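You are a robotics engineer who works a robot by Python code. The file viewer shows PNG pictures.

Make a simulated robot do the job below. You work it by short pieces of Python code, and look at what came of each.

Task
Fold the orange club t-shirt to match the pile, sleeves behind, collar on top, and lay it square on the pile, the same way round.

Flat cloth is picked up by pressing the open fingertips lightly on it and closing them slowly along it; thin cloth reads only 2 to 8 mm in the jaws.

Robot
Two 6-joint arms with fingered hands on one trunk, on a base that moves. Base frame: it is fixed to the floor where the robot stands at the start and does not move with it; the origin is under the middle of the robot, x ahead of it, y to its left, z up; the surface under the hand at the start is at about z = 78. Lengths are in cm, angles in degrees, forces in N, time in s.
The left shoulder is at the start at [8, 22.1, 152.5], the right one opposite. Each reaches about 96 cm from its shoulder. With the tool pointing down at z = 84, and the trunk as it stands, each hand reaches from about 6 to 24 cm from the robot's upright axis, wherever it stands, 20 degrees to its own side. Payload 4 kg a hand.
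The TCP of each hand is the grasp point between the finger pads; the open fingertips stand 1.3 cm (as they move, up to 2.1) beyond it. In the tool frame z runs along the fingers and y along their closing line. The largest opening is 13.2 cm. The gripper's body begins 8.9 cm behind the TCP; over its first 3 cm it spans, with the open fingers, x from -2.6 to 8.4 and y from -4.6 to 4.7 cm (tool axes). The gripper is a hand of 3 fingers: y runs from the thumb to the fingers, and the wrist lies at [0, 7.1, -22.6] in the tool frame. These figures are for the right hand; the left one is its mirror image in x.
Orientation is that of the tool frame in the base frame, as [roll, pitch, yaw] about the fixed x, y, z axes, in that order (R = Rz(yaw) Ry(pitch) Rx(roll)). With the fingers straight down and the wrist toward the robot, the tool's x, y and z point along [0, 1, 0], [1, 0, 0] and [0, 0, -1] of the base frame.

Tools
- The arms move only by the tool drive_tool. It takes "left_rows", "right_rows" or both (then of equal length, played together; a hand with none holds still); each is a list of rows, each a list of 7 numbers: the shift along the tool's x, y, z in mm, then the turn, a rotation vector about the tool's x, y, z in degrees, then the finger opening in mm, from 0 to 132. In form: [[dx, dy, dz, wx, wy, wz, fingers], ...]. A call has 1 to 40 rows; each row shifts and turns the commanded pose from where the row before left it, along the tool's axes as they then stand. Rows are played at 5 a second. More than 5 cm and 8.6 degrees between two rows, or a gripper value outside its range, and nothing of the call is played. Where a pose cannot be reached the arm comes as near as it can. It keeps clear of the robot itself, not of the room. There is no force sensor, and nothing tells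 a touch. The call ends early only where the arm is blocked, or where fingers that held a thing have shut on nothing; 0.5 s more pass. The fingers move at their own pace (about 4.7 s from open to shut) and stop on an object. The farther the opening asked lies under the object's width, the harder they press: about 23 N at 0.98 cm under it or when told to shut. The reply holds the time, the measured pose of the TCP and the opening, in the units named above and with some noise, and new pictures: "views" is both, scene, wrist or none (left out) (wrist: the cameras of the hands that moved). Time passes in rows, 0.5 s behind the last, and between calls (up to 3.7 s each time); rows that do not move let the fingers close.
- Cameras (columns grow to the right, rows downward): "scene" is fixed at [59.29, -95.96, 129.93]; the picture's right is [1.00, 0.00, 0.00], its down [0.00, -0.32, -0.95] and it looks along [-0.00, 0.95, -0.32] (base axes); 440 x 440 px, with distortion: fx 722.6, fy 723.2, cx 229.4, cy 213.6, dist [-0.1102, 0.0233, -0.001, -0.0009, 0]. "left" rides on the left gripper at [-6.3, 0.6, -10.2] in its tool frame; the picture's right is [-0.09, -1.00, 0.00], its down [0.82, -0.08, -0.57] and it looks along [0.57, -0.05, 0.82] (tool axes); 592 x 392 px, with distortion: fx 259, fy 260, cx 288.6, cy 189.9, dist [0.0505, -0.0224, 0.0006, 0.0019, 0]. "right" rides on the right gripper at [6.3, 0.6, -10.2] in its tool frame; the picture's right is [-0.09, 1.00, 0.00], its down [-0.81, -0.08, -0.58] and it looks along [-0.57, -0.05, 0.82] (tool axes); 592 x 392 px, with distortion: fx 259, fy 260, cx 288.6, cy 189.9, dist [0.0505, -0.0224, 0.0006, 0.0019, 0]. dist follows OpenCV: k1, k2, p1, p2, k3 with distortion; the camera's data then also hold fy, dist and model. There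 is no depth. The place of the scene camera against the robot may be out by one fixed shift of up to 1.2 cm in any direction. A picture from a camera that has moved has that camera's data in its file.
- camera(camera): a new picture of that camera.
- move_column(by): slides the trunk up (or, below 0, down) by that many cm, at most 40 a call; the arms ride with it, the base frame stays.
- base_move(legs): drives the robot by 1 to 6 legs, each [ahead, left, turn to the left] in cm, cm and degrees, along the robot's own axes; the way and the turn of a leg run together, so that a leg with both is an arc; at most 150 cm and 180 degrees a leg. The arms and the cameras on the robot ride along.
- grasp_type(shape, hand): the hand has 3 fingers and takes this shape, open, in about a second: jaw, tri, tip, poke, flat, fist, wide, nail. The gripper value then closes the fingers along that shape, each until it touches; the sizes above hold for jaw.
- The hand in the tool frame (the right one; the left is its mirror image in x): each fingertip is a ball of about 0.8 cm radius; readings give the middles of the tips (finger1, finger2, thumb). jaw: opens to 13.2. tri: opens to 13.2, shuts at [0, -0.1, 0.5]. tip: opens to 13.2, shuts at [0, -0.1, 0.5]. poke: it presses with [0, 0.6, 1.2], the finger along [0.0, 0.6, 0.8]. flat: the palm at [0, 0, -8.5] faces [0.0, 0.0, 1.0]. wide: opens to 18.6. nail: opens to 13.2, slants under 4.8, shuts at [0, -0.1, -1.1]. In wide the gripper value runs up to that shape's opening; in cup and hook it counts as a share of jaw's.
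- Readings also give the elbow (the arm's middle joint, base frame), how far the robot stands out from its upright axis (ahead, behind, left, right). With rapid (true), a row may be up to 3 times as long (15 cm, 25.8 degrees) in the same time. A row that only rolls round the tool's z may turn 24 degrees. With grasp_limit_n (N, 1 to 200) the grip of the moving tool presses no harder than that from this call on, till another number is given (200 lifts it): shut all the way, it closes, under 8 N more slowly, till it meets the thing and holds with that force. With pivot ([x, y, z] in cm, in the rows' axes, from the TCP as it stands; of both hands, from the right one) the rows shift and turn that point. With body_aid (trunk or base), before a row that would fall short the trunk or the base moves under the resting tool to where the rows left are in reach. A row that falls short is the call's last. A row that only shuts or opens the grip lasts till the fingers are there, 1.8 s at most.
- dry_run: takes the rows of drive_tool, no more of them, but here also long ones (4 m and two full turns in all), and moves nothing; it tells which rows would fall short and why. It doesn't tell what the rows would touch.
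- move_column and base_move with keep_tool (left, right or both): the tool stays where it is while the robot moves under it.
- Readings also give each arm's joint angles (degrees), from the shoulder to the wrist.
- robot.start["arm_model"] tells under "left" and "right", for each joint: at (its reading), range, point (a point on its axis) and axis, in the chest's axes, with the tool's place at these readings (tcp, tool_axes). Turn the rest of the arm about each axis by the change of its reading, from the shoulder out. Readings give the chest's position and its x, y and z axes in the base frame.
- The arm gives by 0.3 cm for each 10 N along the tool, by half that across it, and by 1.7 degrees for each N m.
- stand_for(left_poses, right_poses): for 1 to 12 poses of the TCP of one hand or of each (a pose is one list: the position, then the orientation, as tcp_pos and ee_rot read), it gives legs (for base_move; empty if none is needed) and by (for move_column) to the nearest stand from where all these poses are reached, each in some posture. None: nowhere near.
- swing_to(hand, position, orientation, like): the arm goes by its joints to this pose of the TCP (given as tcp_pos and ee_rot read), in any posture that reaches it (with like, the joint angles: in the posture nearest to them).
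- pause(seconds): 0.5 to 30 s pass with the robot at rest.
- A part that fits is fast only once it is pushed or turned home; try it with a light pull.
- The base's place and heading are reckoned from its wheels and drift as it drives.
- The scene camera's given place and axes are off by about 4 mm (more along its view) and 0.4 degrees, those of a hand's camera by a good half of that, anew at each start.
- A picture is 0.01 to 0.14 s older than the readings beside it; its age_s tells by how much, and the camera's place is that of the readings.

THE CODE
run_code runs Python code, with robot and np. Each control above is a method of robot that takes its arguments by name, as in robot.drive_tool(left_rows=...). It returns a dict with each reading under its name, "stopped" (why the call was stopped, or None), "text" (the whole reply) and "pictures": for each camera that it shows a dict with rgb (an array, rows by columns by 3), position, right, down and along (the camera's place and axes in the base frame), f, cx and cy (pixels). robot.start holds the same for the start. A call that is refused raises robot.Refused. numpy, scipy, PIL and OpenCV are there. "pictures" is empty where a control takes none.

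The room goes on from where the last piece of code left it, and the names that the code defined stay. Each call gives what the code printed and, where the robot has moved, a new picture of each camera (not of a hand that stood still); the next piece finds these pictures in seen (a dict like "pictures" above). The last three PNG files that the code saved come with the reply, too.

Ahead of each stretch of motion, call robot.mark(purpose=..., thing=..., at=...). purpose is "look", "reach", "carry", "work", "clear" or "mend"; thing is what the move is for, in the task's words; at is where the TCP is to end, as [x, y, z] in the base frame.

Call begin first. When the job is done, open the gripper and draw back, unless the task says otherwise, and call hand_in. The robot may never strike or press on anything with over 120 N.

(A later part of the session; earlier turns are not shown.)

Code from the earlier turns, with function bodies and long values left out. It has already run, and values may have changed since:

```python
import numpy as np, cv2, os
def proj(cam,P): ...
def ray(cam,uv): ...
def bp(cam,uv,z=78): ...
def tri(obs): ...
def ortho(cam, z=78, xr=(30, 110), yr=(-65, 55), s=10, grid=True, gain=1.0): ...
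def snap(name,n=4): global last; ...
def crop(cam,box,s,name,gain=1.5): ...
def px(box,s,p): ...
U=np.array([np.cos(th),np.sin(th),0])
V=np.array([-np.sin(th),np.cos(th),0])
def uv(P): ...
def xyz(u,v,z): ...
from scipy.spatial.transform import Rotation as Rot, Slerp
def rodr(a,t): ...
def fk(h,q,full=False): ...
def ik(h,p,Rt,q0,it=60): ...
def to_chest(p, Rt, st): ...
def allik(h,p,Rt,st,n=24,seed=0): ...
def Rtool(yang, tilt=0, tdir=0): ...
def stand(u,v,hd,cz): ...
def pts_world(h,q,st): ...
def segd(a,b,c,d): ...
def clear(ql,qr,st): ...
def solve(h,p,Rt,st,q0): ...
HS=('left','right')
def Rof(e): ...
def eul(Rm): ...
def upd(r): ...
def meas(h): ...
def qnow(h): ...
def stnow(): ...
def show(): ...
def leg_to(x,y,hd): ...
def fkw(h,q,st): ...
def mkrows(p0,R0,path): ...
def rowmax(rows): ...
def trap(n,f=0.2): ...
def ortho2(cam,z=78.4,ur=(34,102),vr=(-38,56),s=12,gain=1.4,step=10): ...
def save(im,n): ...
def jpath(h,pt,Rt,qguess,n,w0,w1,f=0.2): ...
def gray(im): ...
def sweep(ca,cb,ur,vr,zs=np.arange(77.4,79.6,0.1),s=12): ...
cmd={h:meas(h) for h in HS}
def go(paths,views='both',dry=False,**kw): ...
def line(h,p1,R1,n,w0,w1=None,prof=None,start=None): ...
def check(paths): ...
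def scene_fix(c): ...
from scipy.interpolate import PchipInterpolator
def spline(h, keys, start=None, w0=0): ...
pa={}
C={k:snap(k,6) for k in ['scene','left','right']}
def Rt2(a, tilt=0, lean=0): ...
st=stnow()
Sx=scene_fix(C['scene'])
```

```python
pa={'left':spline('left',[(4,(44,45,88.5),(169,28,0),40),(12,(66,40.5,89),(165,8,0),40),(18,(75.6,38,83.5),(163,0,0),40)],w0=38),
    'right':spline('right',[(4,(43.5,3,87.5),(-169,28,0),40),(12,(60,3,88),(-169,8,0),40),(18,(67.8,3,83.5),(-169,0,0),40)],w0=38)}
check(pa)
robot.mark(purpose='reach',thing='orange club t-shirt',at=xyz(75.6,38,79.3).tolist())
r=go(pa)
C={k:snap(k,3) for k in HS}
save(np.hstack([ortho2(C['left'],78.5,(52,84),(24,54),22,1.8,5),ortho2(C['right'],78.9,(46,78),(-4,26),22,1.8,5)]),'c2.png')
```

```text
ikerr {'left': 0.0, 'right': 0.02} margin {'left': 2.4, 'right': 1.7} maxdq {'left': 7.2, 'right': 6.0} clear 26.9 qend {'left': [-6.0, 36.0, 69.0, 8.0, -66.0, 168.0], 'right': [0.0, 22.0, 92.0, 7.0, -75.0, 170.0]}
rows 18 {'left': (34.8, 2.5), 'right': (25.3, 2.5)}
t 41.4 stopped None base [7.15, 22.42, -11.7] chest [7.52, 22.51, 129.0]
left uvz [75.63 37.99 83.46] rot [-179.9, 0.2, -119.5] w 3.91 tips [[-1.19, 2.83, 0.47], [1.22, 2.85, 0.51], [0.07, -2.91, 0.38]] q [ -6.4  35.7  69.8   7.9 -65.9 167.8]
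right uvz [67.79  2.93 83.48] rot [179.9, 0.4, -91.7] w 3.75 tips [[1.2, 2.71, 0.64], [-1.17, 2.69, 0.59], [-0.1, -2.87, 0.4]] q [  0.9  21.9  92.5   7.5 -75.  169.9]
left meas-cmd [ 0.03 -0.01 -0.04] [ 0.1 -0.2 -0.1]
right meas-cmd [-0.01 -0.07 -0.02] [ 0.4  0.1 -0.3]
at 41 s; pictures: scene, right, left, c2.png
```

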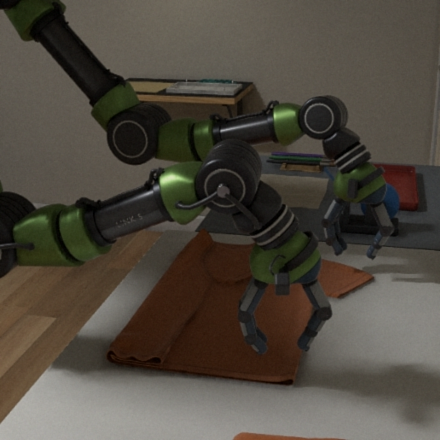

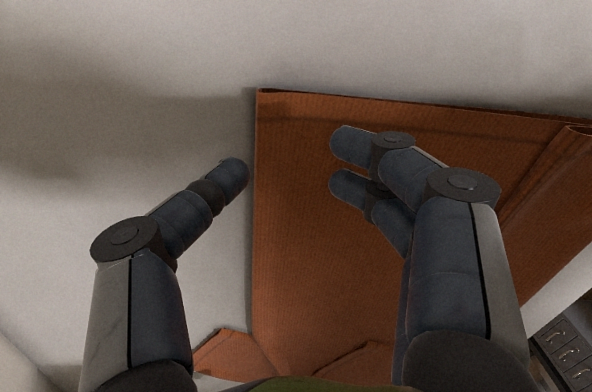

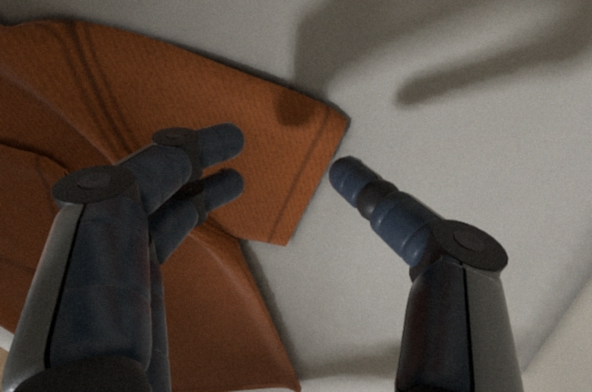

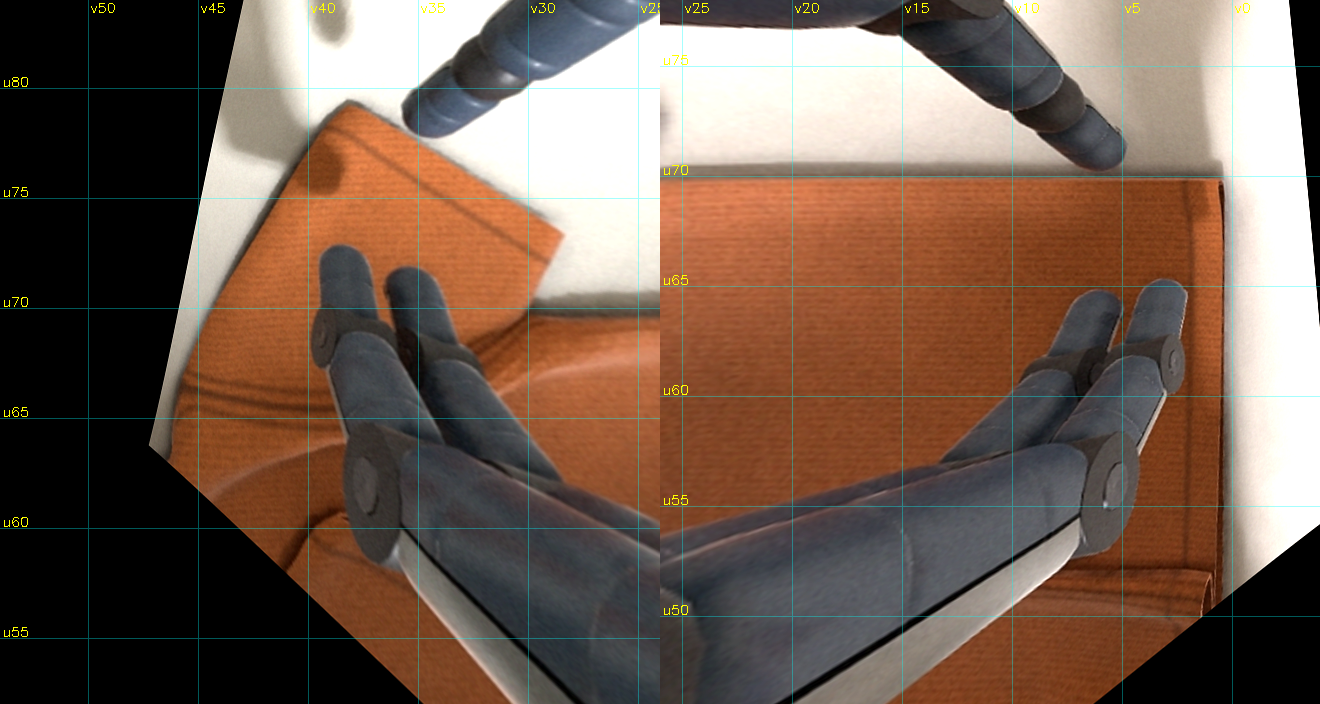

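```python
def pinch_path(h,P,Rm,w0,n_down=5,shift=0.5,wend=10):
    prof=np.array([.2,.55,.82,.95,1]) if n_down==5 else trap(n_down,.3)
    out=line(h,P,Rm,n_down,w0,prof=prof); out.append(out[-1])
    y=Rm[:,1].copy(); y[2]=0; y/=np.linalg.norm(y)
    ws=list(np.arange(w0-5,12,-5))+[7,0,0]
    for w in ws:
        out.append((P+y*shift*(w0-max(w,wend))/10,Rm,float(w)))
    return out
pa={'left':pinch_path('left',xyz(75.8,37.3,79.22),Rtool(163,-2,-17),40),'right':pinch_path('right',xyz(67.9,2.9,79.27),Rtool(-168,-4,12),40)}
check(pa)
robot.mark(purpose='reach',thing='orange club t-shirt',at=pa['left'][-1][0].tolist())
r=go(pa)
C={k:snap(k,4) for k in HS}
crop(C['right'],(190,80,400,260),5,'c1.png',2.0)
crop(C['left'],(190,70,400,260),5,'c2.png',2.2)
```

```text
ikerr {'left': 0.01, 'right': 0.01} margin {'left': 4.3, 'right': 2.5} maxdq {'left': 3.1, 'right': 2.8} clear 25.9 qend {'left': [-7.0, 34.0, 65.0, 8.0, -62.0, 168.0], 'right': [1.0, 20.0, 87.0, 7.0, -73.0, 168.0]}
rows 14 {'left': (15.2, 0.7), 'right': (14.8, 1.4)}
t 45.1 stopped None base [7.15, 22.42, -11.7] chest [7.44, 22.53, 129.0]
left uvz [74.46 37.76 79.33] rot [177.8, 0.2, -119.5] w 1.08 tips [[-1.19, 0.76, 0.3], [1.23, 0.73, 0.28], [0.02, -0.61, -0.04]] q [ -6.9  34.6  65.1   7.3 -62.4 167.8]
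right uvz [66.5   2.56 79.36] rot [176.2, 0.4, -90.3] w 0.74 tips [[1.2, 0.71, 0.32], [-1.22, 0.71, 0.29], [0.04, -0.49, 0.0]] q [  1.2  20.7  87.8   8.  -73.  167.8]
left meas-cmd [0.09 0.02 0.11] [ 0.3  0.1 -0.1]
right meas-cmd [ 0.07 -0.03  0.09] [ 0.4 -0.2  0.1]
at 45 s; pictures: scene, right, left, c1.png, c2.png
```

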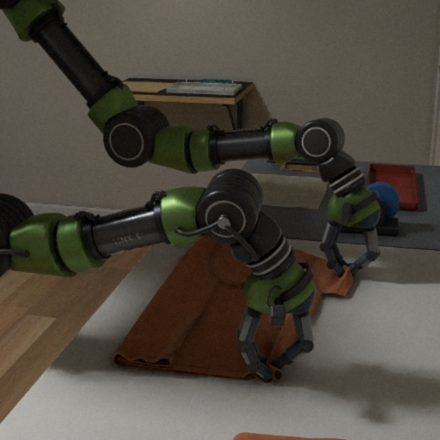

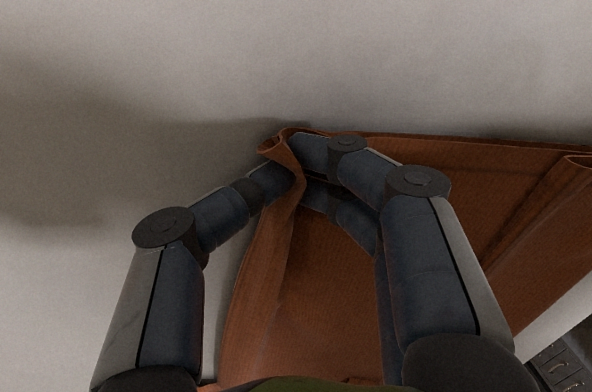

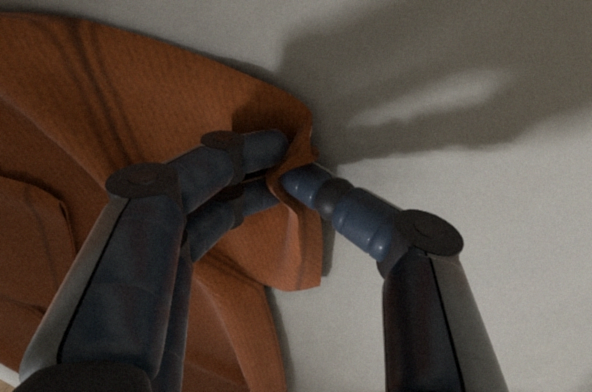

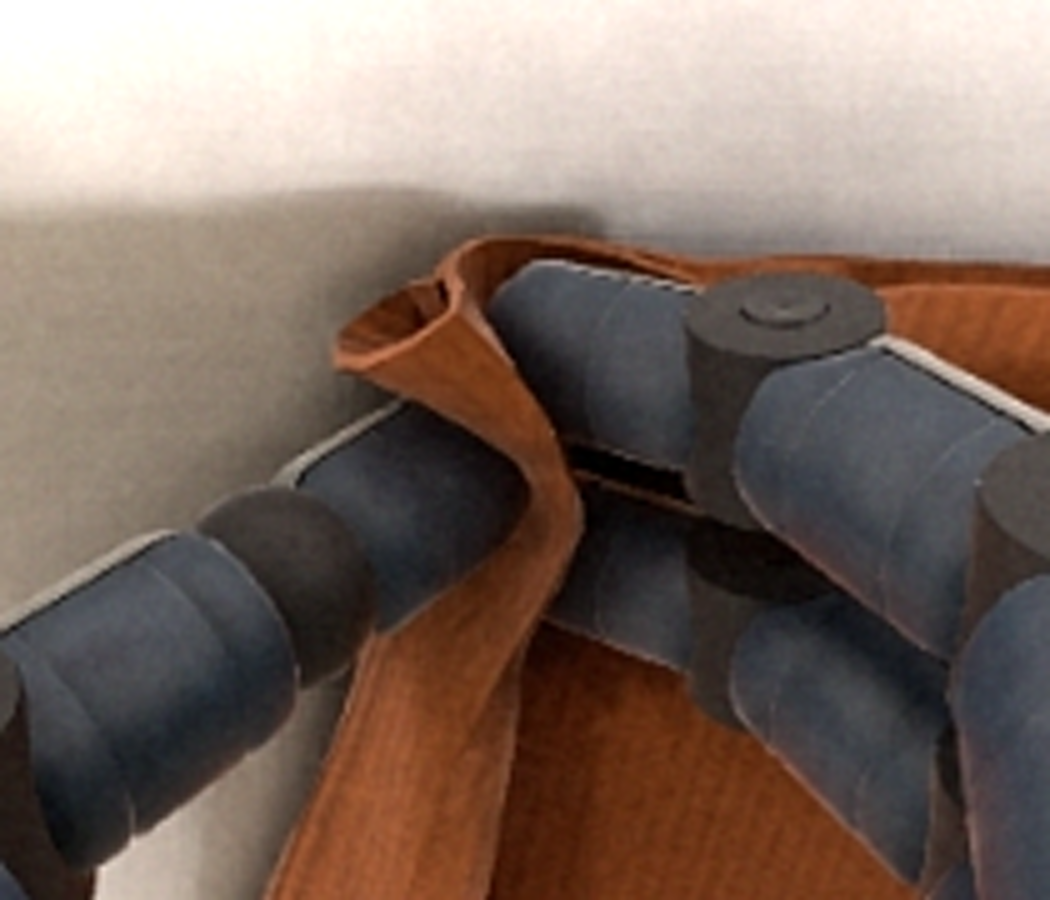

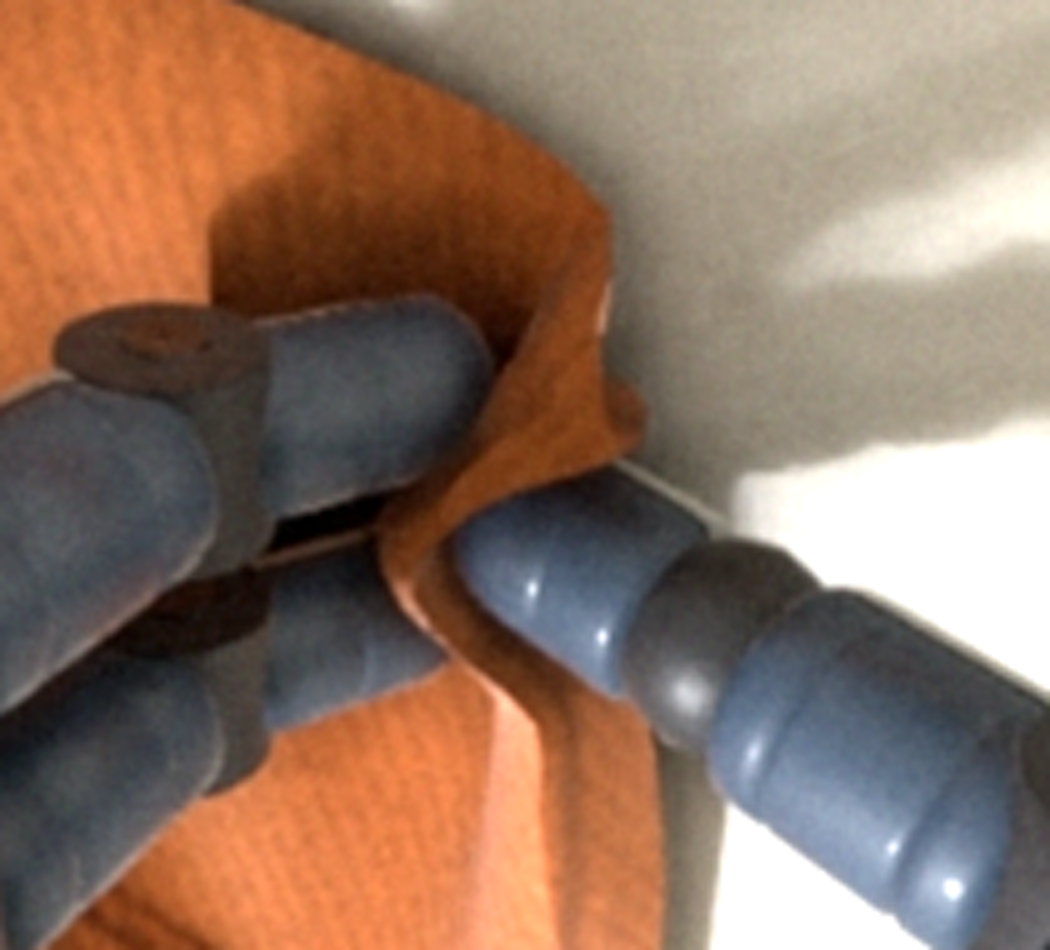

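```python
S2=scene_fix(snap('scene',6))
save(np.vstack([ortho2(Sx,79.2,(38,74),(-4,54),16,2.0,5),ortho2(S2,79.2,(38,74),(-4,54),16,2.0,5)]),'c1.png')
```

```text
at 45 s; pictures: c1.png
```

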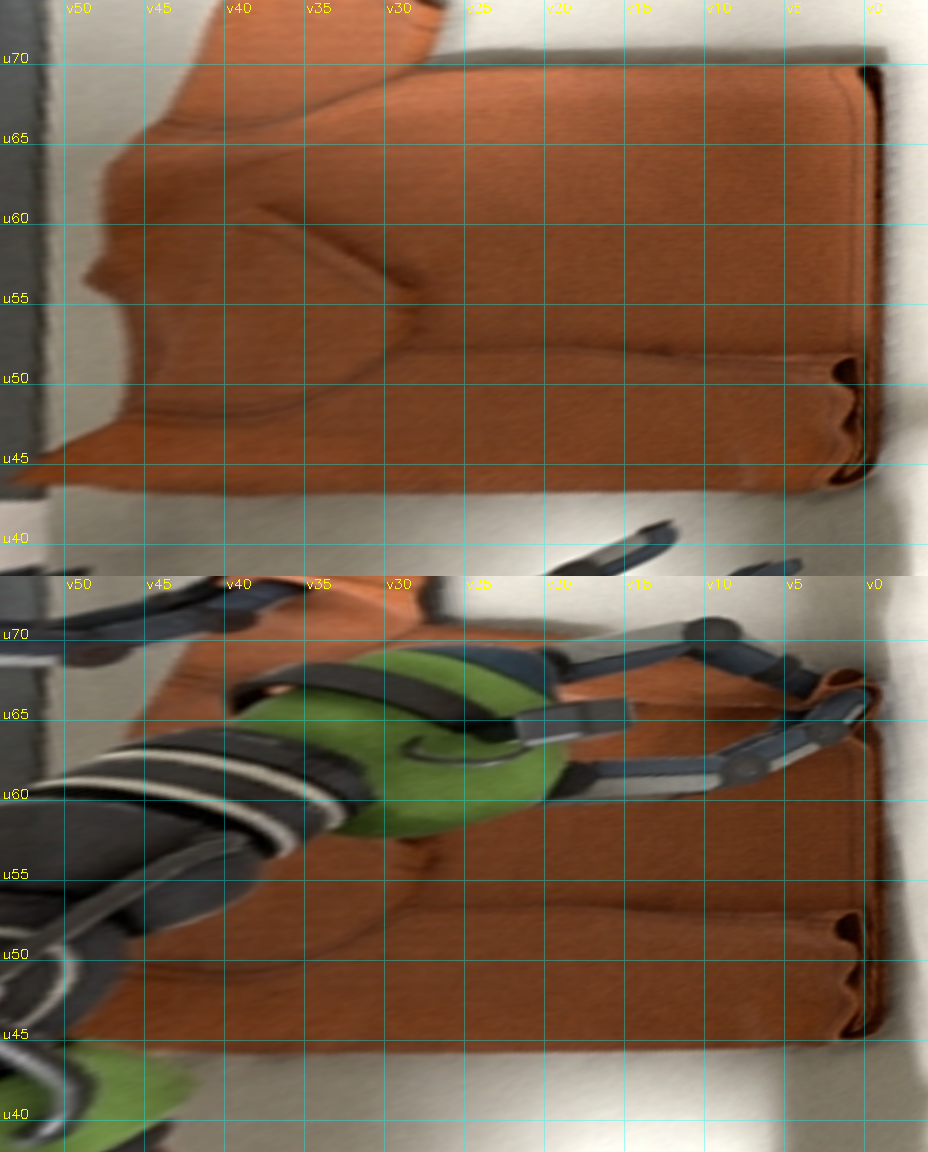

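```python
pa={'left':spline('left',[(4,(73,37.8,84.3),Rt2(163,6,4),0),(8,(66.5,37.8,88.3),Rt2(163,20,14),0),(12,(58.5,37.8,87),Rt2(171,32,22),0),(17,(52.6,37.8,82.0),Rt2(184,39,27),0)]),
    'right':spline('right',[(4,(66.3,2.6,81.4),Rt2(192,6,0),0),(8,(64.3,2.6,82.8),Rt2(192,20,0),0),(12,(61.5,2.6,82.7),Rt2(191,32,0),0),(17,(59,2.6,81.5),Rt2(190,40,0),0)])}
check(pa)
robot.mark(purpose='work',thing='orange club t-shirt',at=pa['left'][-1][0].tolist())
print([rowmax(mkrows(*cmd[h],pa[h])) for h in HS])
print([ (np.round(solve('left',p[0],p[1],stnow(),[0,0,100,20,-40,150])[0]).tolist()) for p in pa['left'][::2]])
```

```text
ikerr {'left': 0.0, 'right': 0.0} margin {'left': 4.5, 'right': 4.2} maxdq {'left': 6.4, 'right': 4.2} clear 27.1 qend {'left': [2.0, -23.0, 119.0, 54.0, -24.0, 147.0], 'right': [5.0, -14.0, 115.0, 36.0, -25.0, 144.0]}
[(np.float64(22.0), np.float64(4.3)), (np.float64(7.4), np.float64(3.5))]
[[-6.0, 32.0, 68.0, 9.0, -62.0, 167.0], [-5.0, 29.0, 78.0, 12.0, -65.0, 167.0], [-3.0, 25.0, 87.0, 18.0, -66.0, 167.0], [-0.0, 18.0, 100.0, 26.0, -66.0, 166.0], [2.0, 9.0, 109.0, 32.0, -61.0, 164.0], [4.0, -1.0, 116.0, 38.0, -54.0, 162.0], [5.0, -10.0, 120.0, 43.0, -45.0, 158.0], [4.0, -18.0, 120.0, 48.0, -34.0, 152.0], [2.0, -23.0, 119.0, 54.0, -24.0, 147.0]]
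at 45 s; pictures: none, as the robot has not moved
```

```python
r=go(pa)
C={k:snap(k,5) for k in ['scene','left','right']}
S2=scene_fix(C['scene'])
crop(C['scene'],(95,205,335,400),5,'c1.png',2.2)
save(np.vstack([ortho2(S2,79.2,(38,74),(-4,54),16,2.0,5),np.hstack([ortho2(C['left'],79.2,(38,74),(25,54),16,2.0,5),ortho2(C['right'],79.2,(38,74),(-4,25),16,2.0,5)])]),'c2.png')
```

```text
rows 17 {'left': (22.0, 4.3), 'right': (7.4, 3.5)}
t 50.0 stopped None base [7.15, 22.42, -11.7] chest [7.24, 22.59, 129.0]
left uvz [52.6  37.84 81.94] rot [-137.9, -20.5, -116.4] w 1.02 tips [[-1.19, 0.76, 0.3], [1.19, 0.71, 0.28], [0.02, -0.61, -0.04]] q [  1.7 -21.9 118.9  53.5 -24.  147. ]
right uvz [58.98  2.62 81.5 ] rot [-140.1, 0.2, -92.6] w 0.68 tips [[1.2, 0.71, 0.32], [-1.25, 0.74, 0.38], [0.04, -0.49, 0.0]] q [  5.6 -13.8 114.6  35.5 -25.4 144.8]
left meas-cmd [ 0.    0.04 -0.06] [ 0.2  0.1 -0.3]
right meas-cmd [-0.02  0.02  0.  ] [ 0.2  0.1 -0.2]
at 50 s; pictures: scene, right, left, c1.png, c2.png
```

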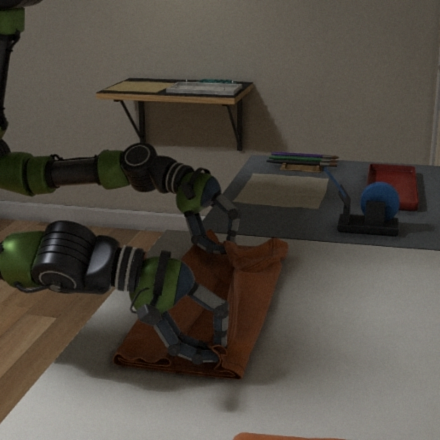

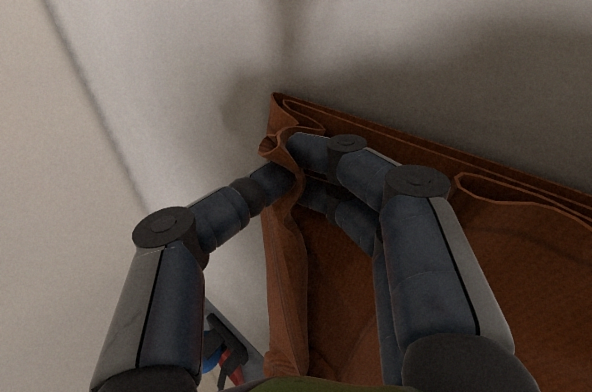

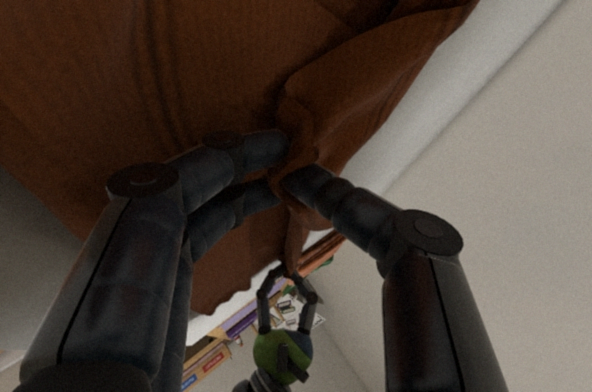

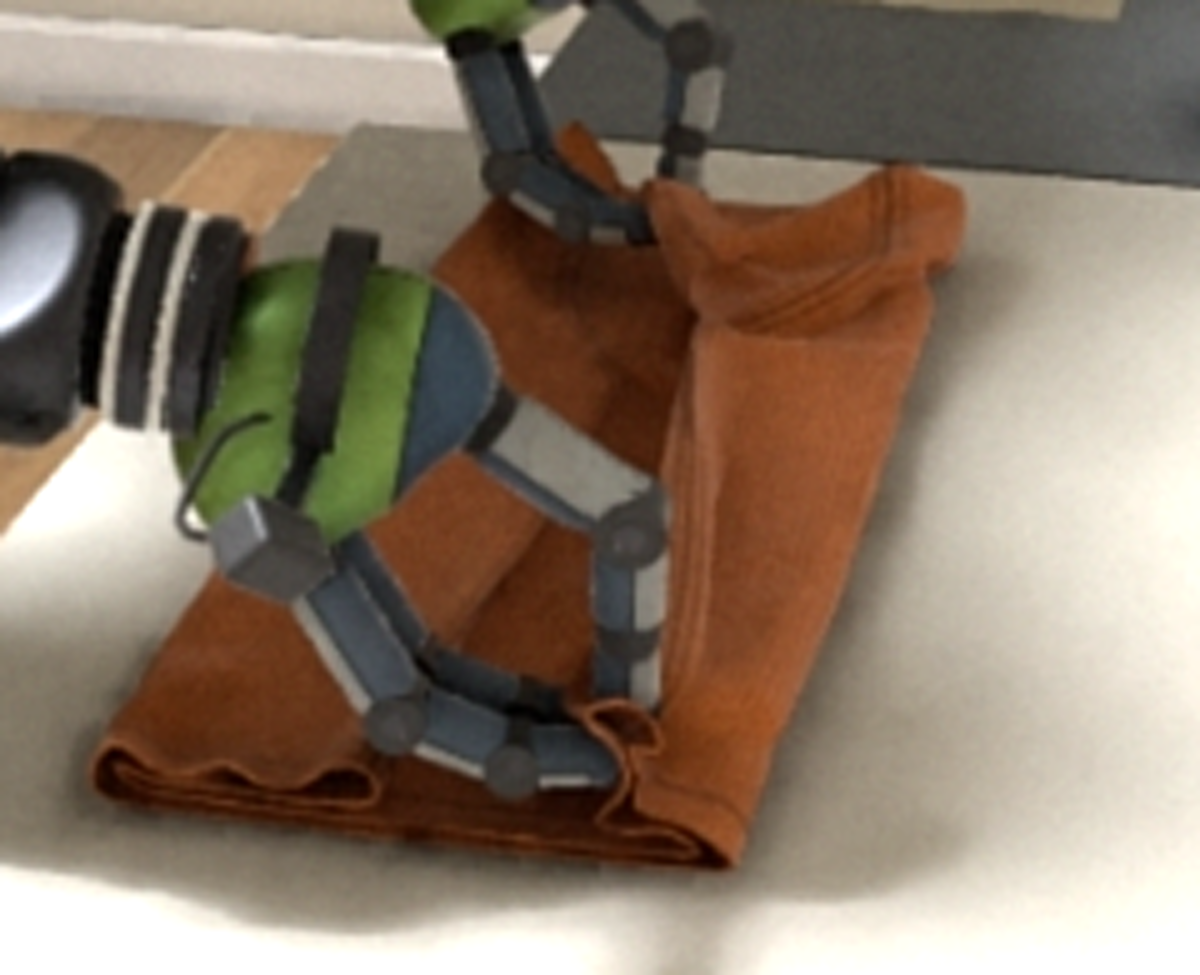

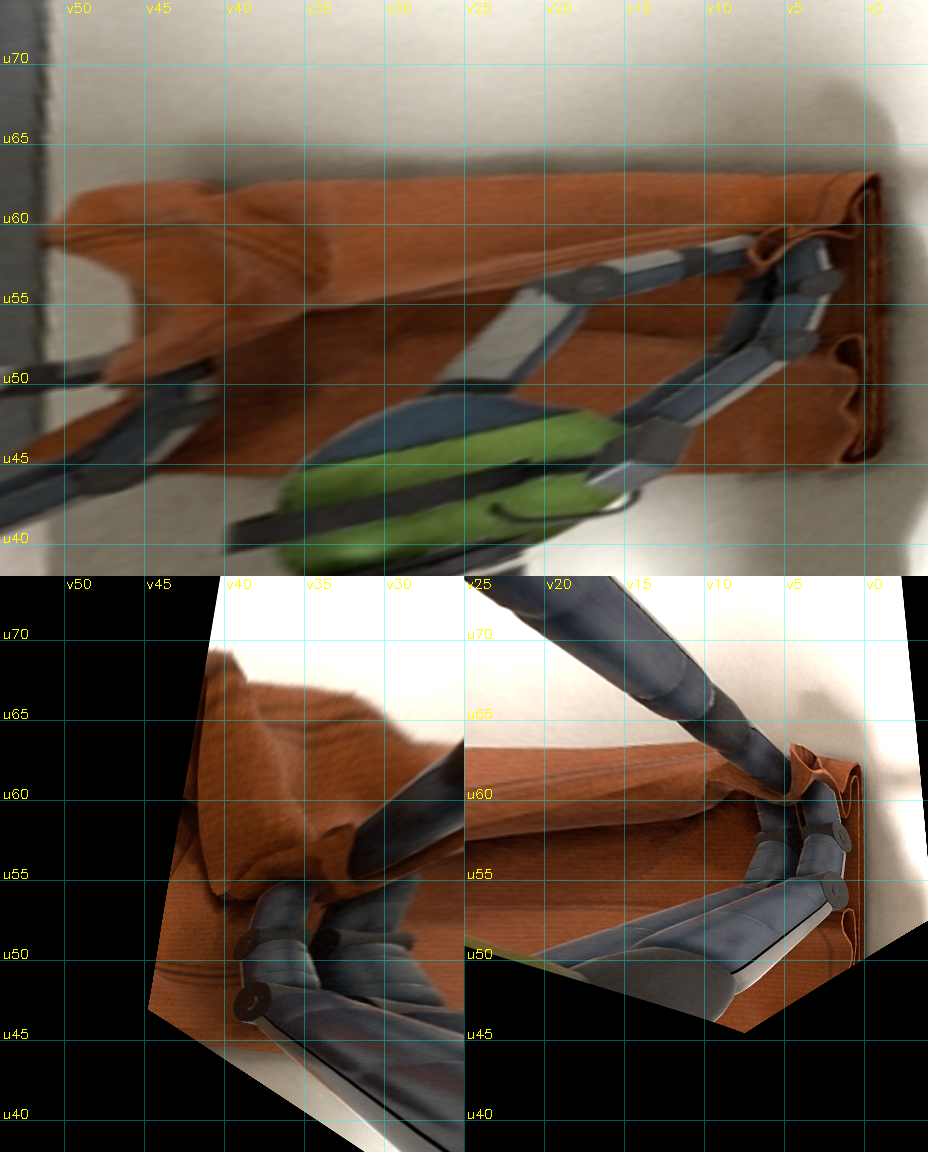

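```python
RL=cmd['left'][1];RR=cmd['right'][1]
pa={'left':spline('left',[(3,(51.5,37.8,81.8),RL,0),(4,(51.5,37.8,81.9),RL,12),(7,(51.1,37.8,82.4),RL,28),(11,(46.5,37.8,84),RL,32),(14,(44.5,37.8,88),RL,34)]),
    'right':spline('right',[(3,(58.1,2.6,81.2),RR,0),(4,(58.1,2.6,81.3),RR,12),(7,(57.6,2.6,81.8),RR,28),(11,(53,2.6,83.3),RR,32),(14,(51,2.6,87.5),RR,34)])}
check(pa)
robot.mark(purpose='clear',thing='orange club t-shirt',at=pa['left'][-1][0].tolist())
r=go(pa)
C={k:snap(k,5) for k in ['scene','left','right']}
S2=scene_fix(C['scene'])
crop(C['scene'],(95,205,335,400),5,'c1.png',2.2)
save(np.vstack([ortho2(S2,79.2,(38,74),(-4,54),16,2.0,5),np.hstack([ortho2(C['left'],79.2,(38,74),(25,54),16,2.0,5),ortho2(C['right'],79.2,(38,74),(-4,25),16,2.0,5)])]),'c2.png')
```

```text
ikerr {'left': 0.02, 'right': 0.02} margin {'left': 10.4, 'right': 13.8} maxdq {'left': 4.1, 'right': 3.7} clear 30.1 qend {'left': [4.0, -36.0, 137.0, 49.0, -28.0, 152.0], 'right': [7.0, -26.0, 133.0, 32.0, -32.0, 149.0]}
rows 14 {'left': (19.5, 0.0), 'right': (20.4, 0.0)}
t 53.5 stopped None base [7.15, 22.42, -11.7] chest [7.18, 22.6, 129.0]
left uvz [44.46 37.86 88.  ] rot [-137.8, -20.4, -116.4] w 3.35 tips [[-1.18, 2.47, 0.56], [1.2, 2.52, 0.45], [0.02, -2.65, 0.41]] q [  3.  -35.  136.6  48.2 -27.8 153.2]
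right uvz [50.91  2.57 87.51] rot [-140.1, 0.2, -92.6] w 3.29 tips [[1.26, 2.46, 0.61], [-1.19, 2.45, 0.48], [-0.04, -2.56, 0.43]] q [  7.5 -25.5 133.2  31.8 -32.3 149.6]
left meas-cmd [-0.04  0.06  0.  ] [ 0.3 -0.1 -0.2]
right meas-cmd [-0.09 -0.03  0.01] [ 0.2  0.1 -0.2]
at 53 s; pictures: scene, right, left, c1.png, c2.png
```

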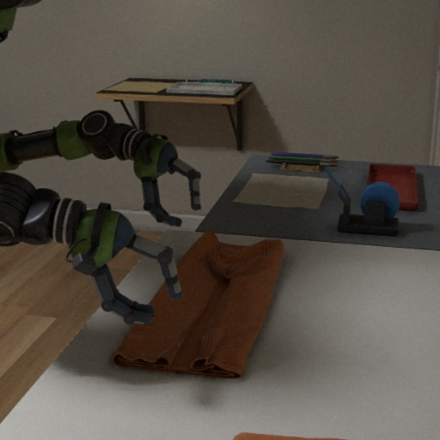

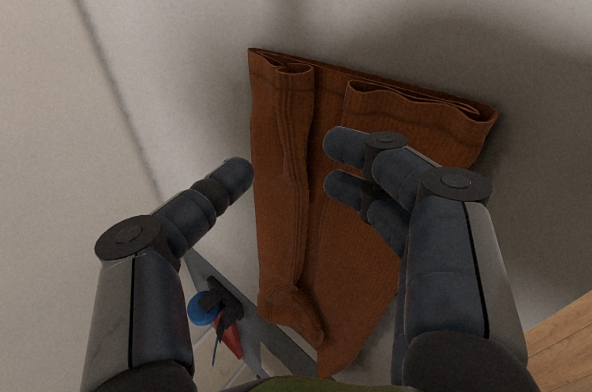

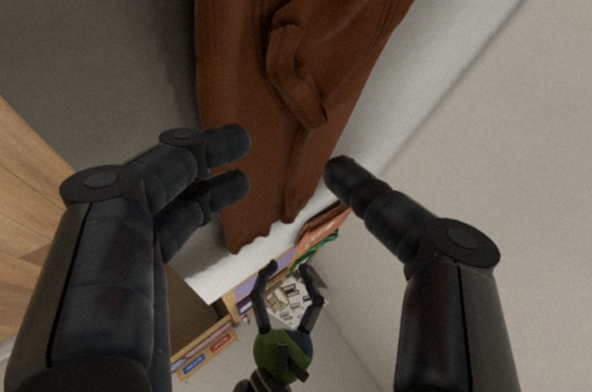

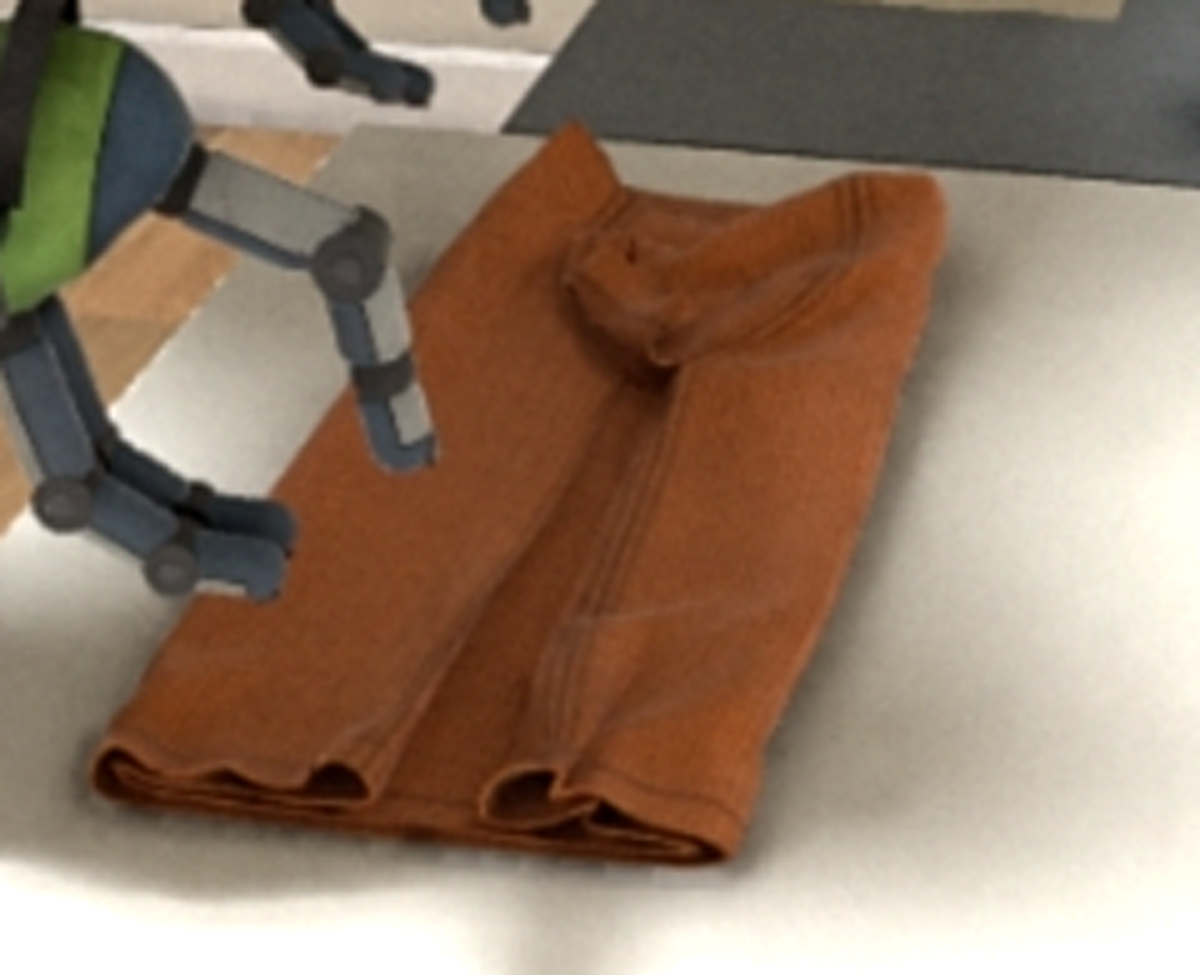

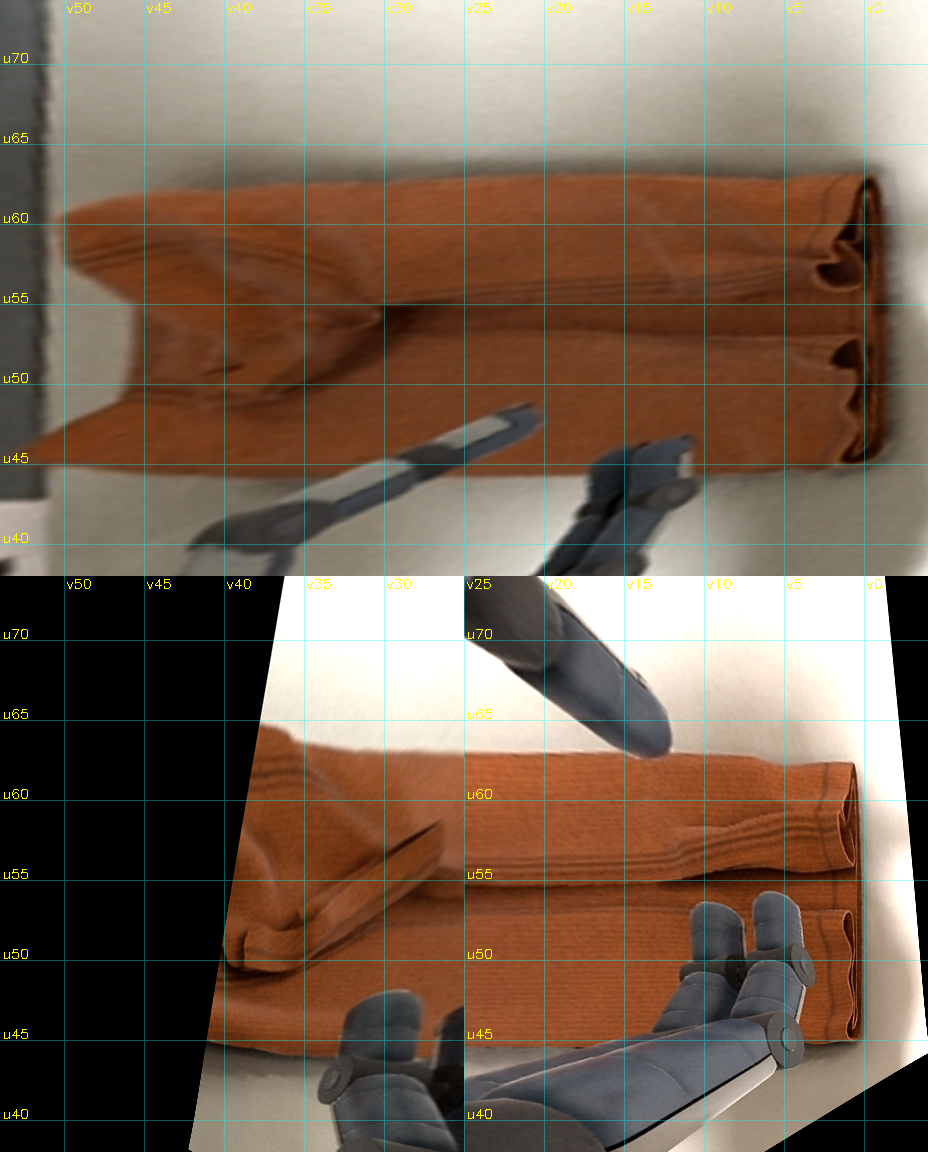

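```python
crop(C['left'],(180,0,430,200),5,'c1.png',3.0)
crop(C['right'],(240,250,380,392),7,'c2.png',2.5)
crop(C['scene'],(170,220,300,305),10,'c3.png',2.4)
```

```text
at 53 s; pictures: c1.png, c2.png, c3.png
```

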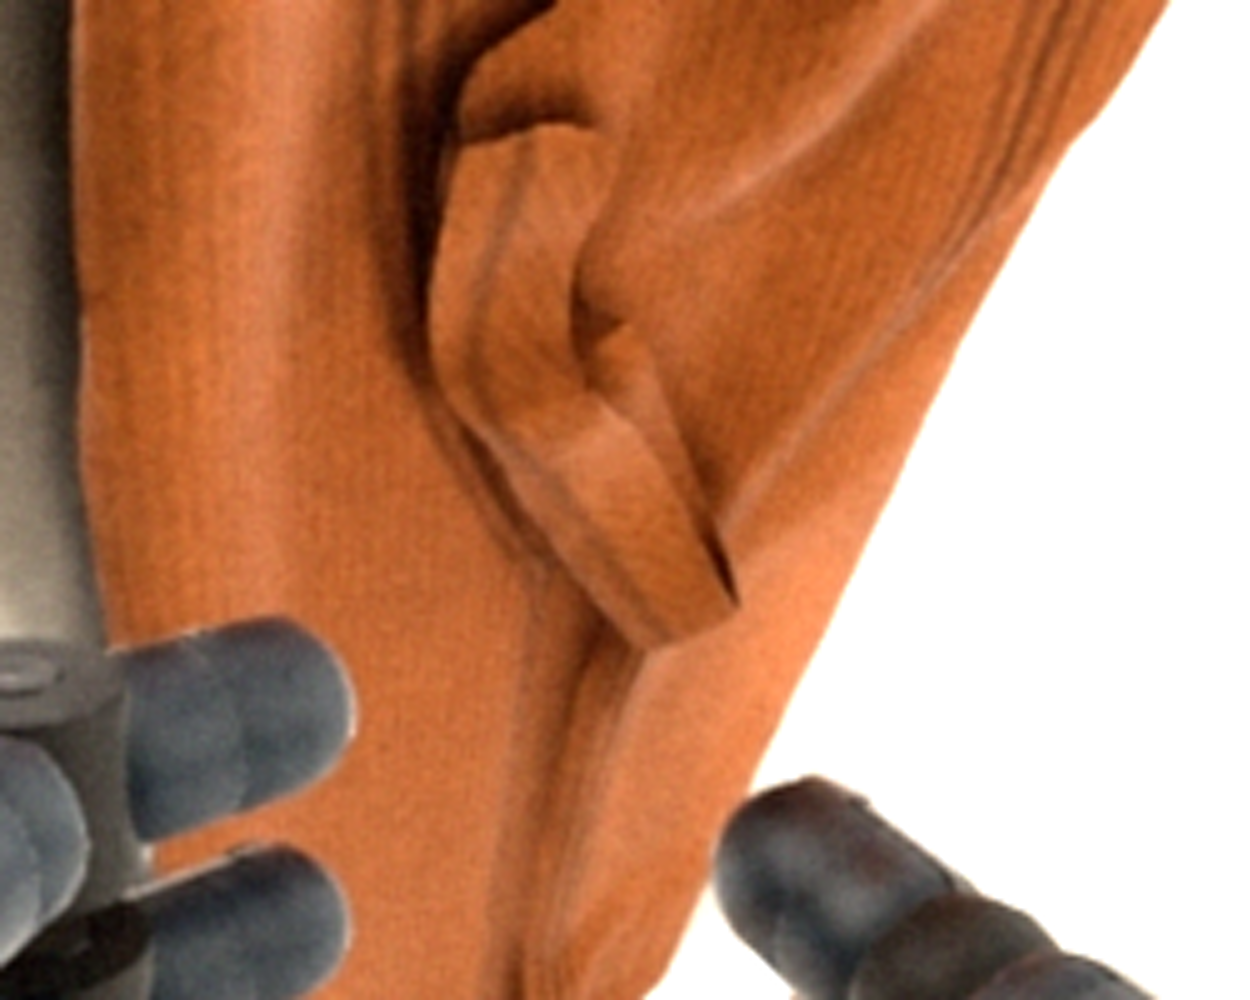

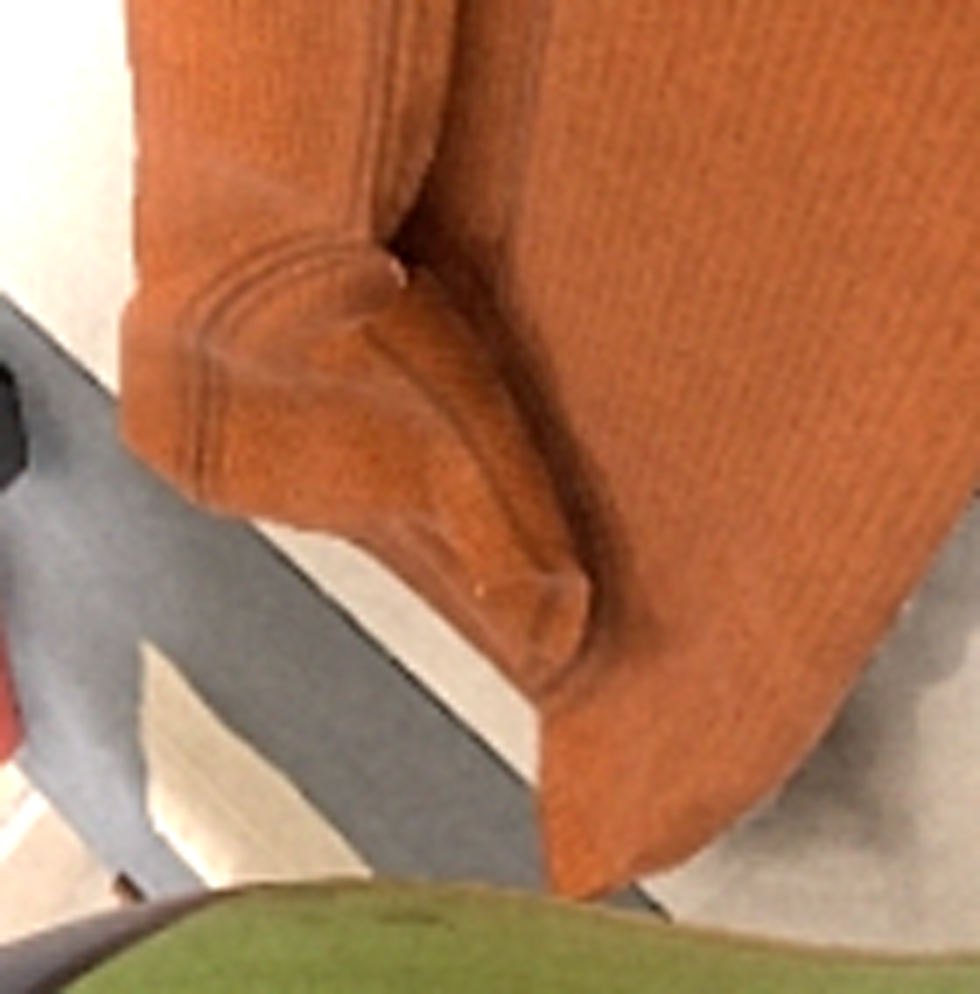

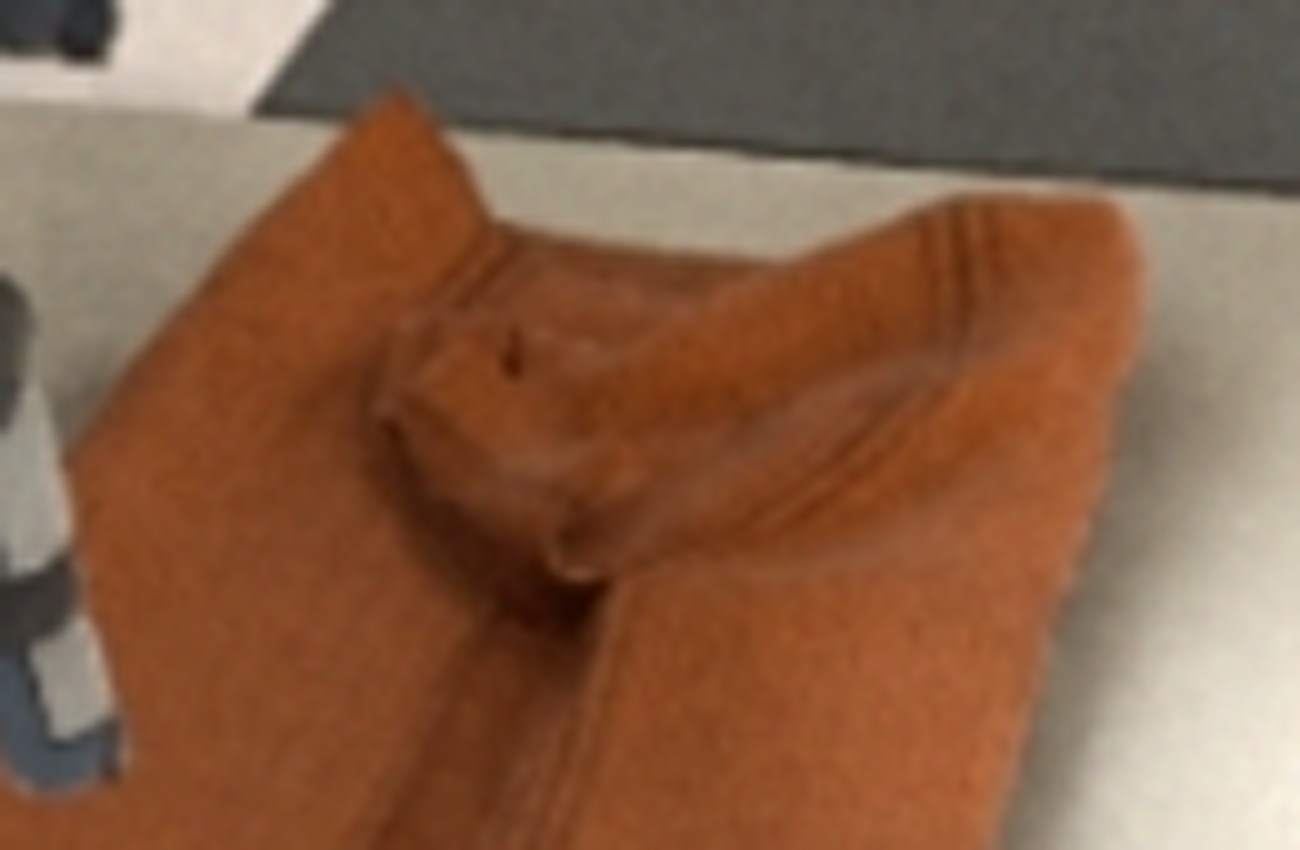

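```python
def Rt3(a,tv=0,tu=0):
    # closing line heading a; fingers point toward +v by tv and toward +u by tu degrees
    return rodr(U,np.radians(tv))@rodr(V,np.radians(-tu))@Rtool(a)
print(uv(Rt3(90,10,20)[:,2]))
pa={'left':spline('left',[(7,(52,40,89.5),Rt2(170,22,13),10),(14,(57,41,87),Rt2(160,5,0),0)],w0=34),
    'right':spline('right',[(7,(49,2,87.5),Rt3(230,0,24),38),(14,(46.9,1.5,85),Rt3(270,0,8),40)],w0=34)}
check(pa)
robot.mark(purpose='mend',thing='sleeve of the orange club t-shirt',at=pa['left'][-1][0].tolist())
r=go(pa)
Cp=C
C={k:snap(k,5) for k in ['scene','left','right']}
save(np.hstack([ortho2(C['left'],80,(40,68),(24,52),24,2.4,5),ortho2(Cp['left'],80,(40,68),(24,52),24,2.8,5)]),'c1.png')
crop(C['left'],(100,0,450,330),4,'c2.png',2.4)
```

```text
[ 0.34  0.16 -0.93]
ikerr {'left': 0.0, 'right': 0.79} margin {'left': 1.4, 'right': 0.0} maxdq {'left': 6.1, 'right': 7.6} clear 30.3 qend {'left': [-3.0, 7.0, 118.0, 13.0, -82.0, 165.0], 'right': [13.0, -1.0, 125.0, 47.0, -115.0, 100.0]}
rows 14 {'left': (15.2, 3.2), 'right': (6.6, 6.4)}
t 57.0 stopped None base [7.15, 22.42, -11.7] chest [7.34, 22.56, 129.0]
left uvz [56.99 41.01 87.04] rot [-175.0, -0.1, -122.2] w 0.0 tips [[-1.23, 0.23, 0.42], [1.18, 0.28, 0.42], [0.0, -0.07, 0.05]] q [ -3.2   7.2 118.2  12.4 -81.8 165.9]
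right uvz [46.92  1.57 84.99] rot [-179.4, -8.6, -14.3] w 3.78 tips [[1.18, 2.71, 0.59], [-1.2, 2.62, 0.45], [0.0, -2.91, 0.37]] q [  13.2   -1.2  125.    46.8 -115.1  100.3]
left meas-cmd [-0.01  0.01  0.04] [-0.1  0.1  0.2]
right meas-cmd [ 0.02  0.07 -0.01] [ 0.4 -0.7 -1.8]
at 57 s; pictures: scene, right, left, c1.png, c2.png
```

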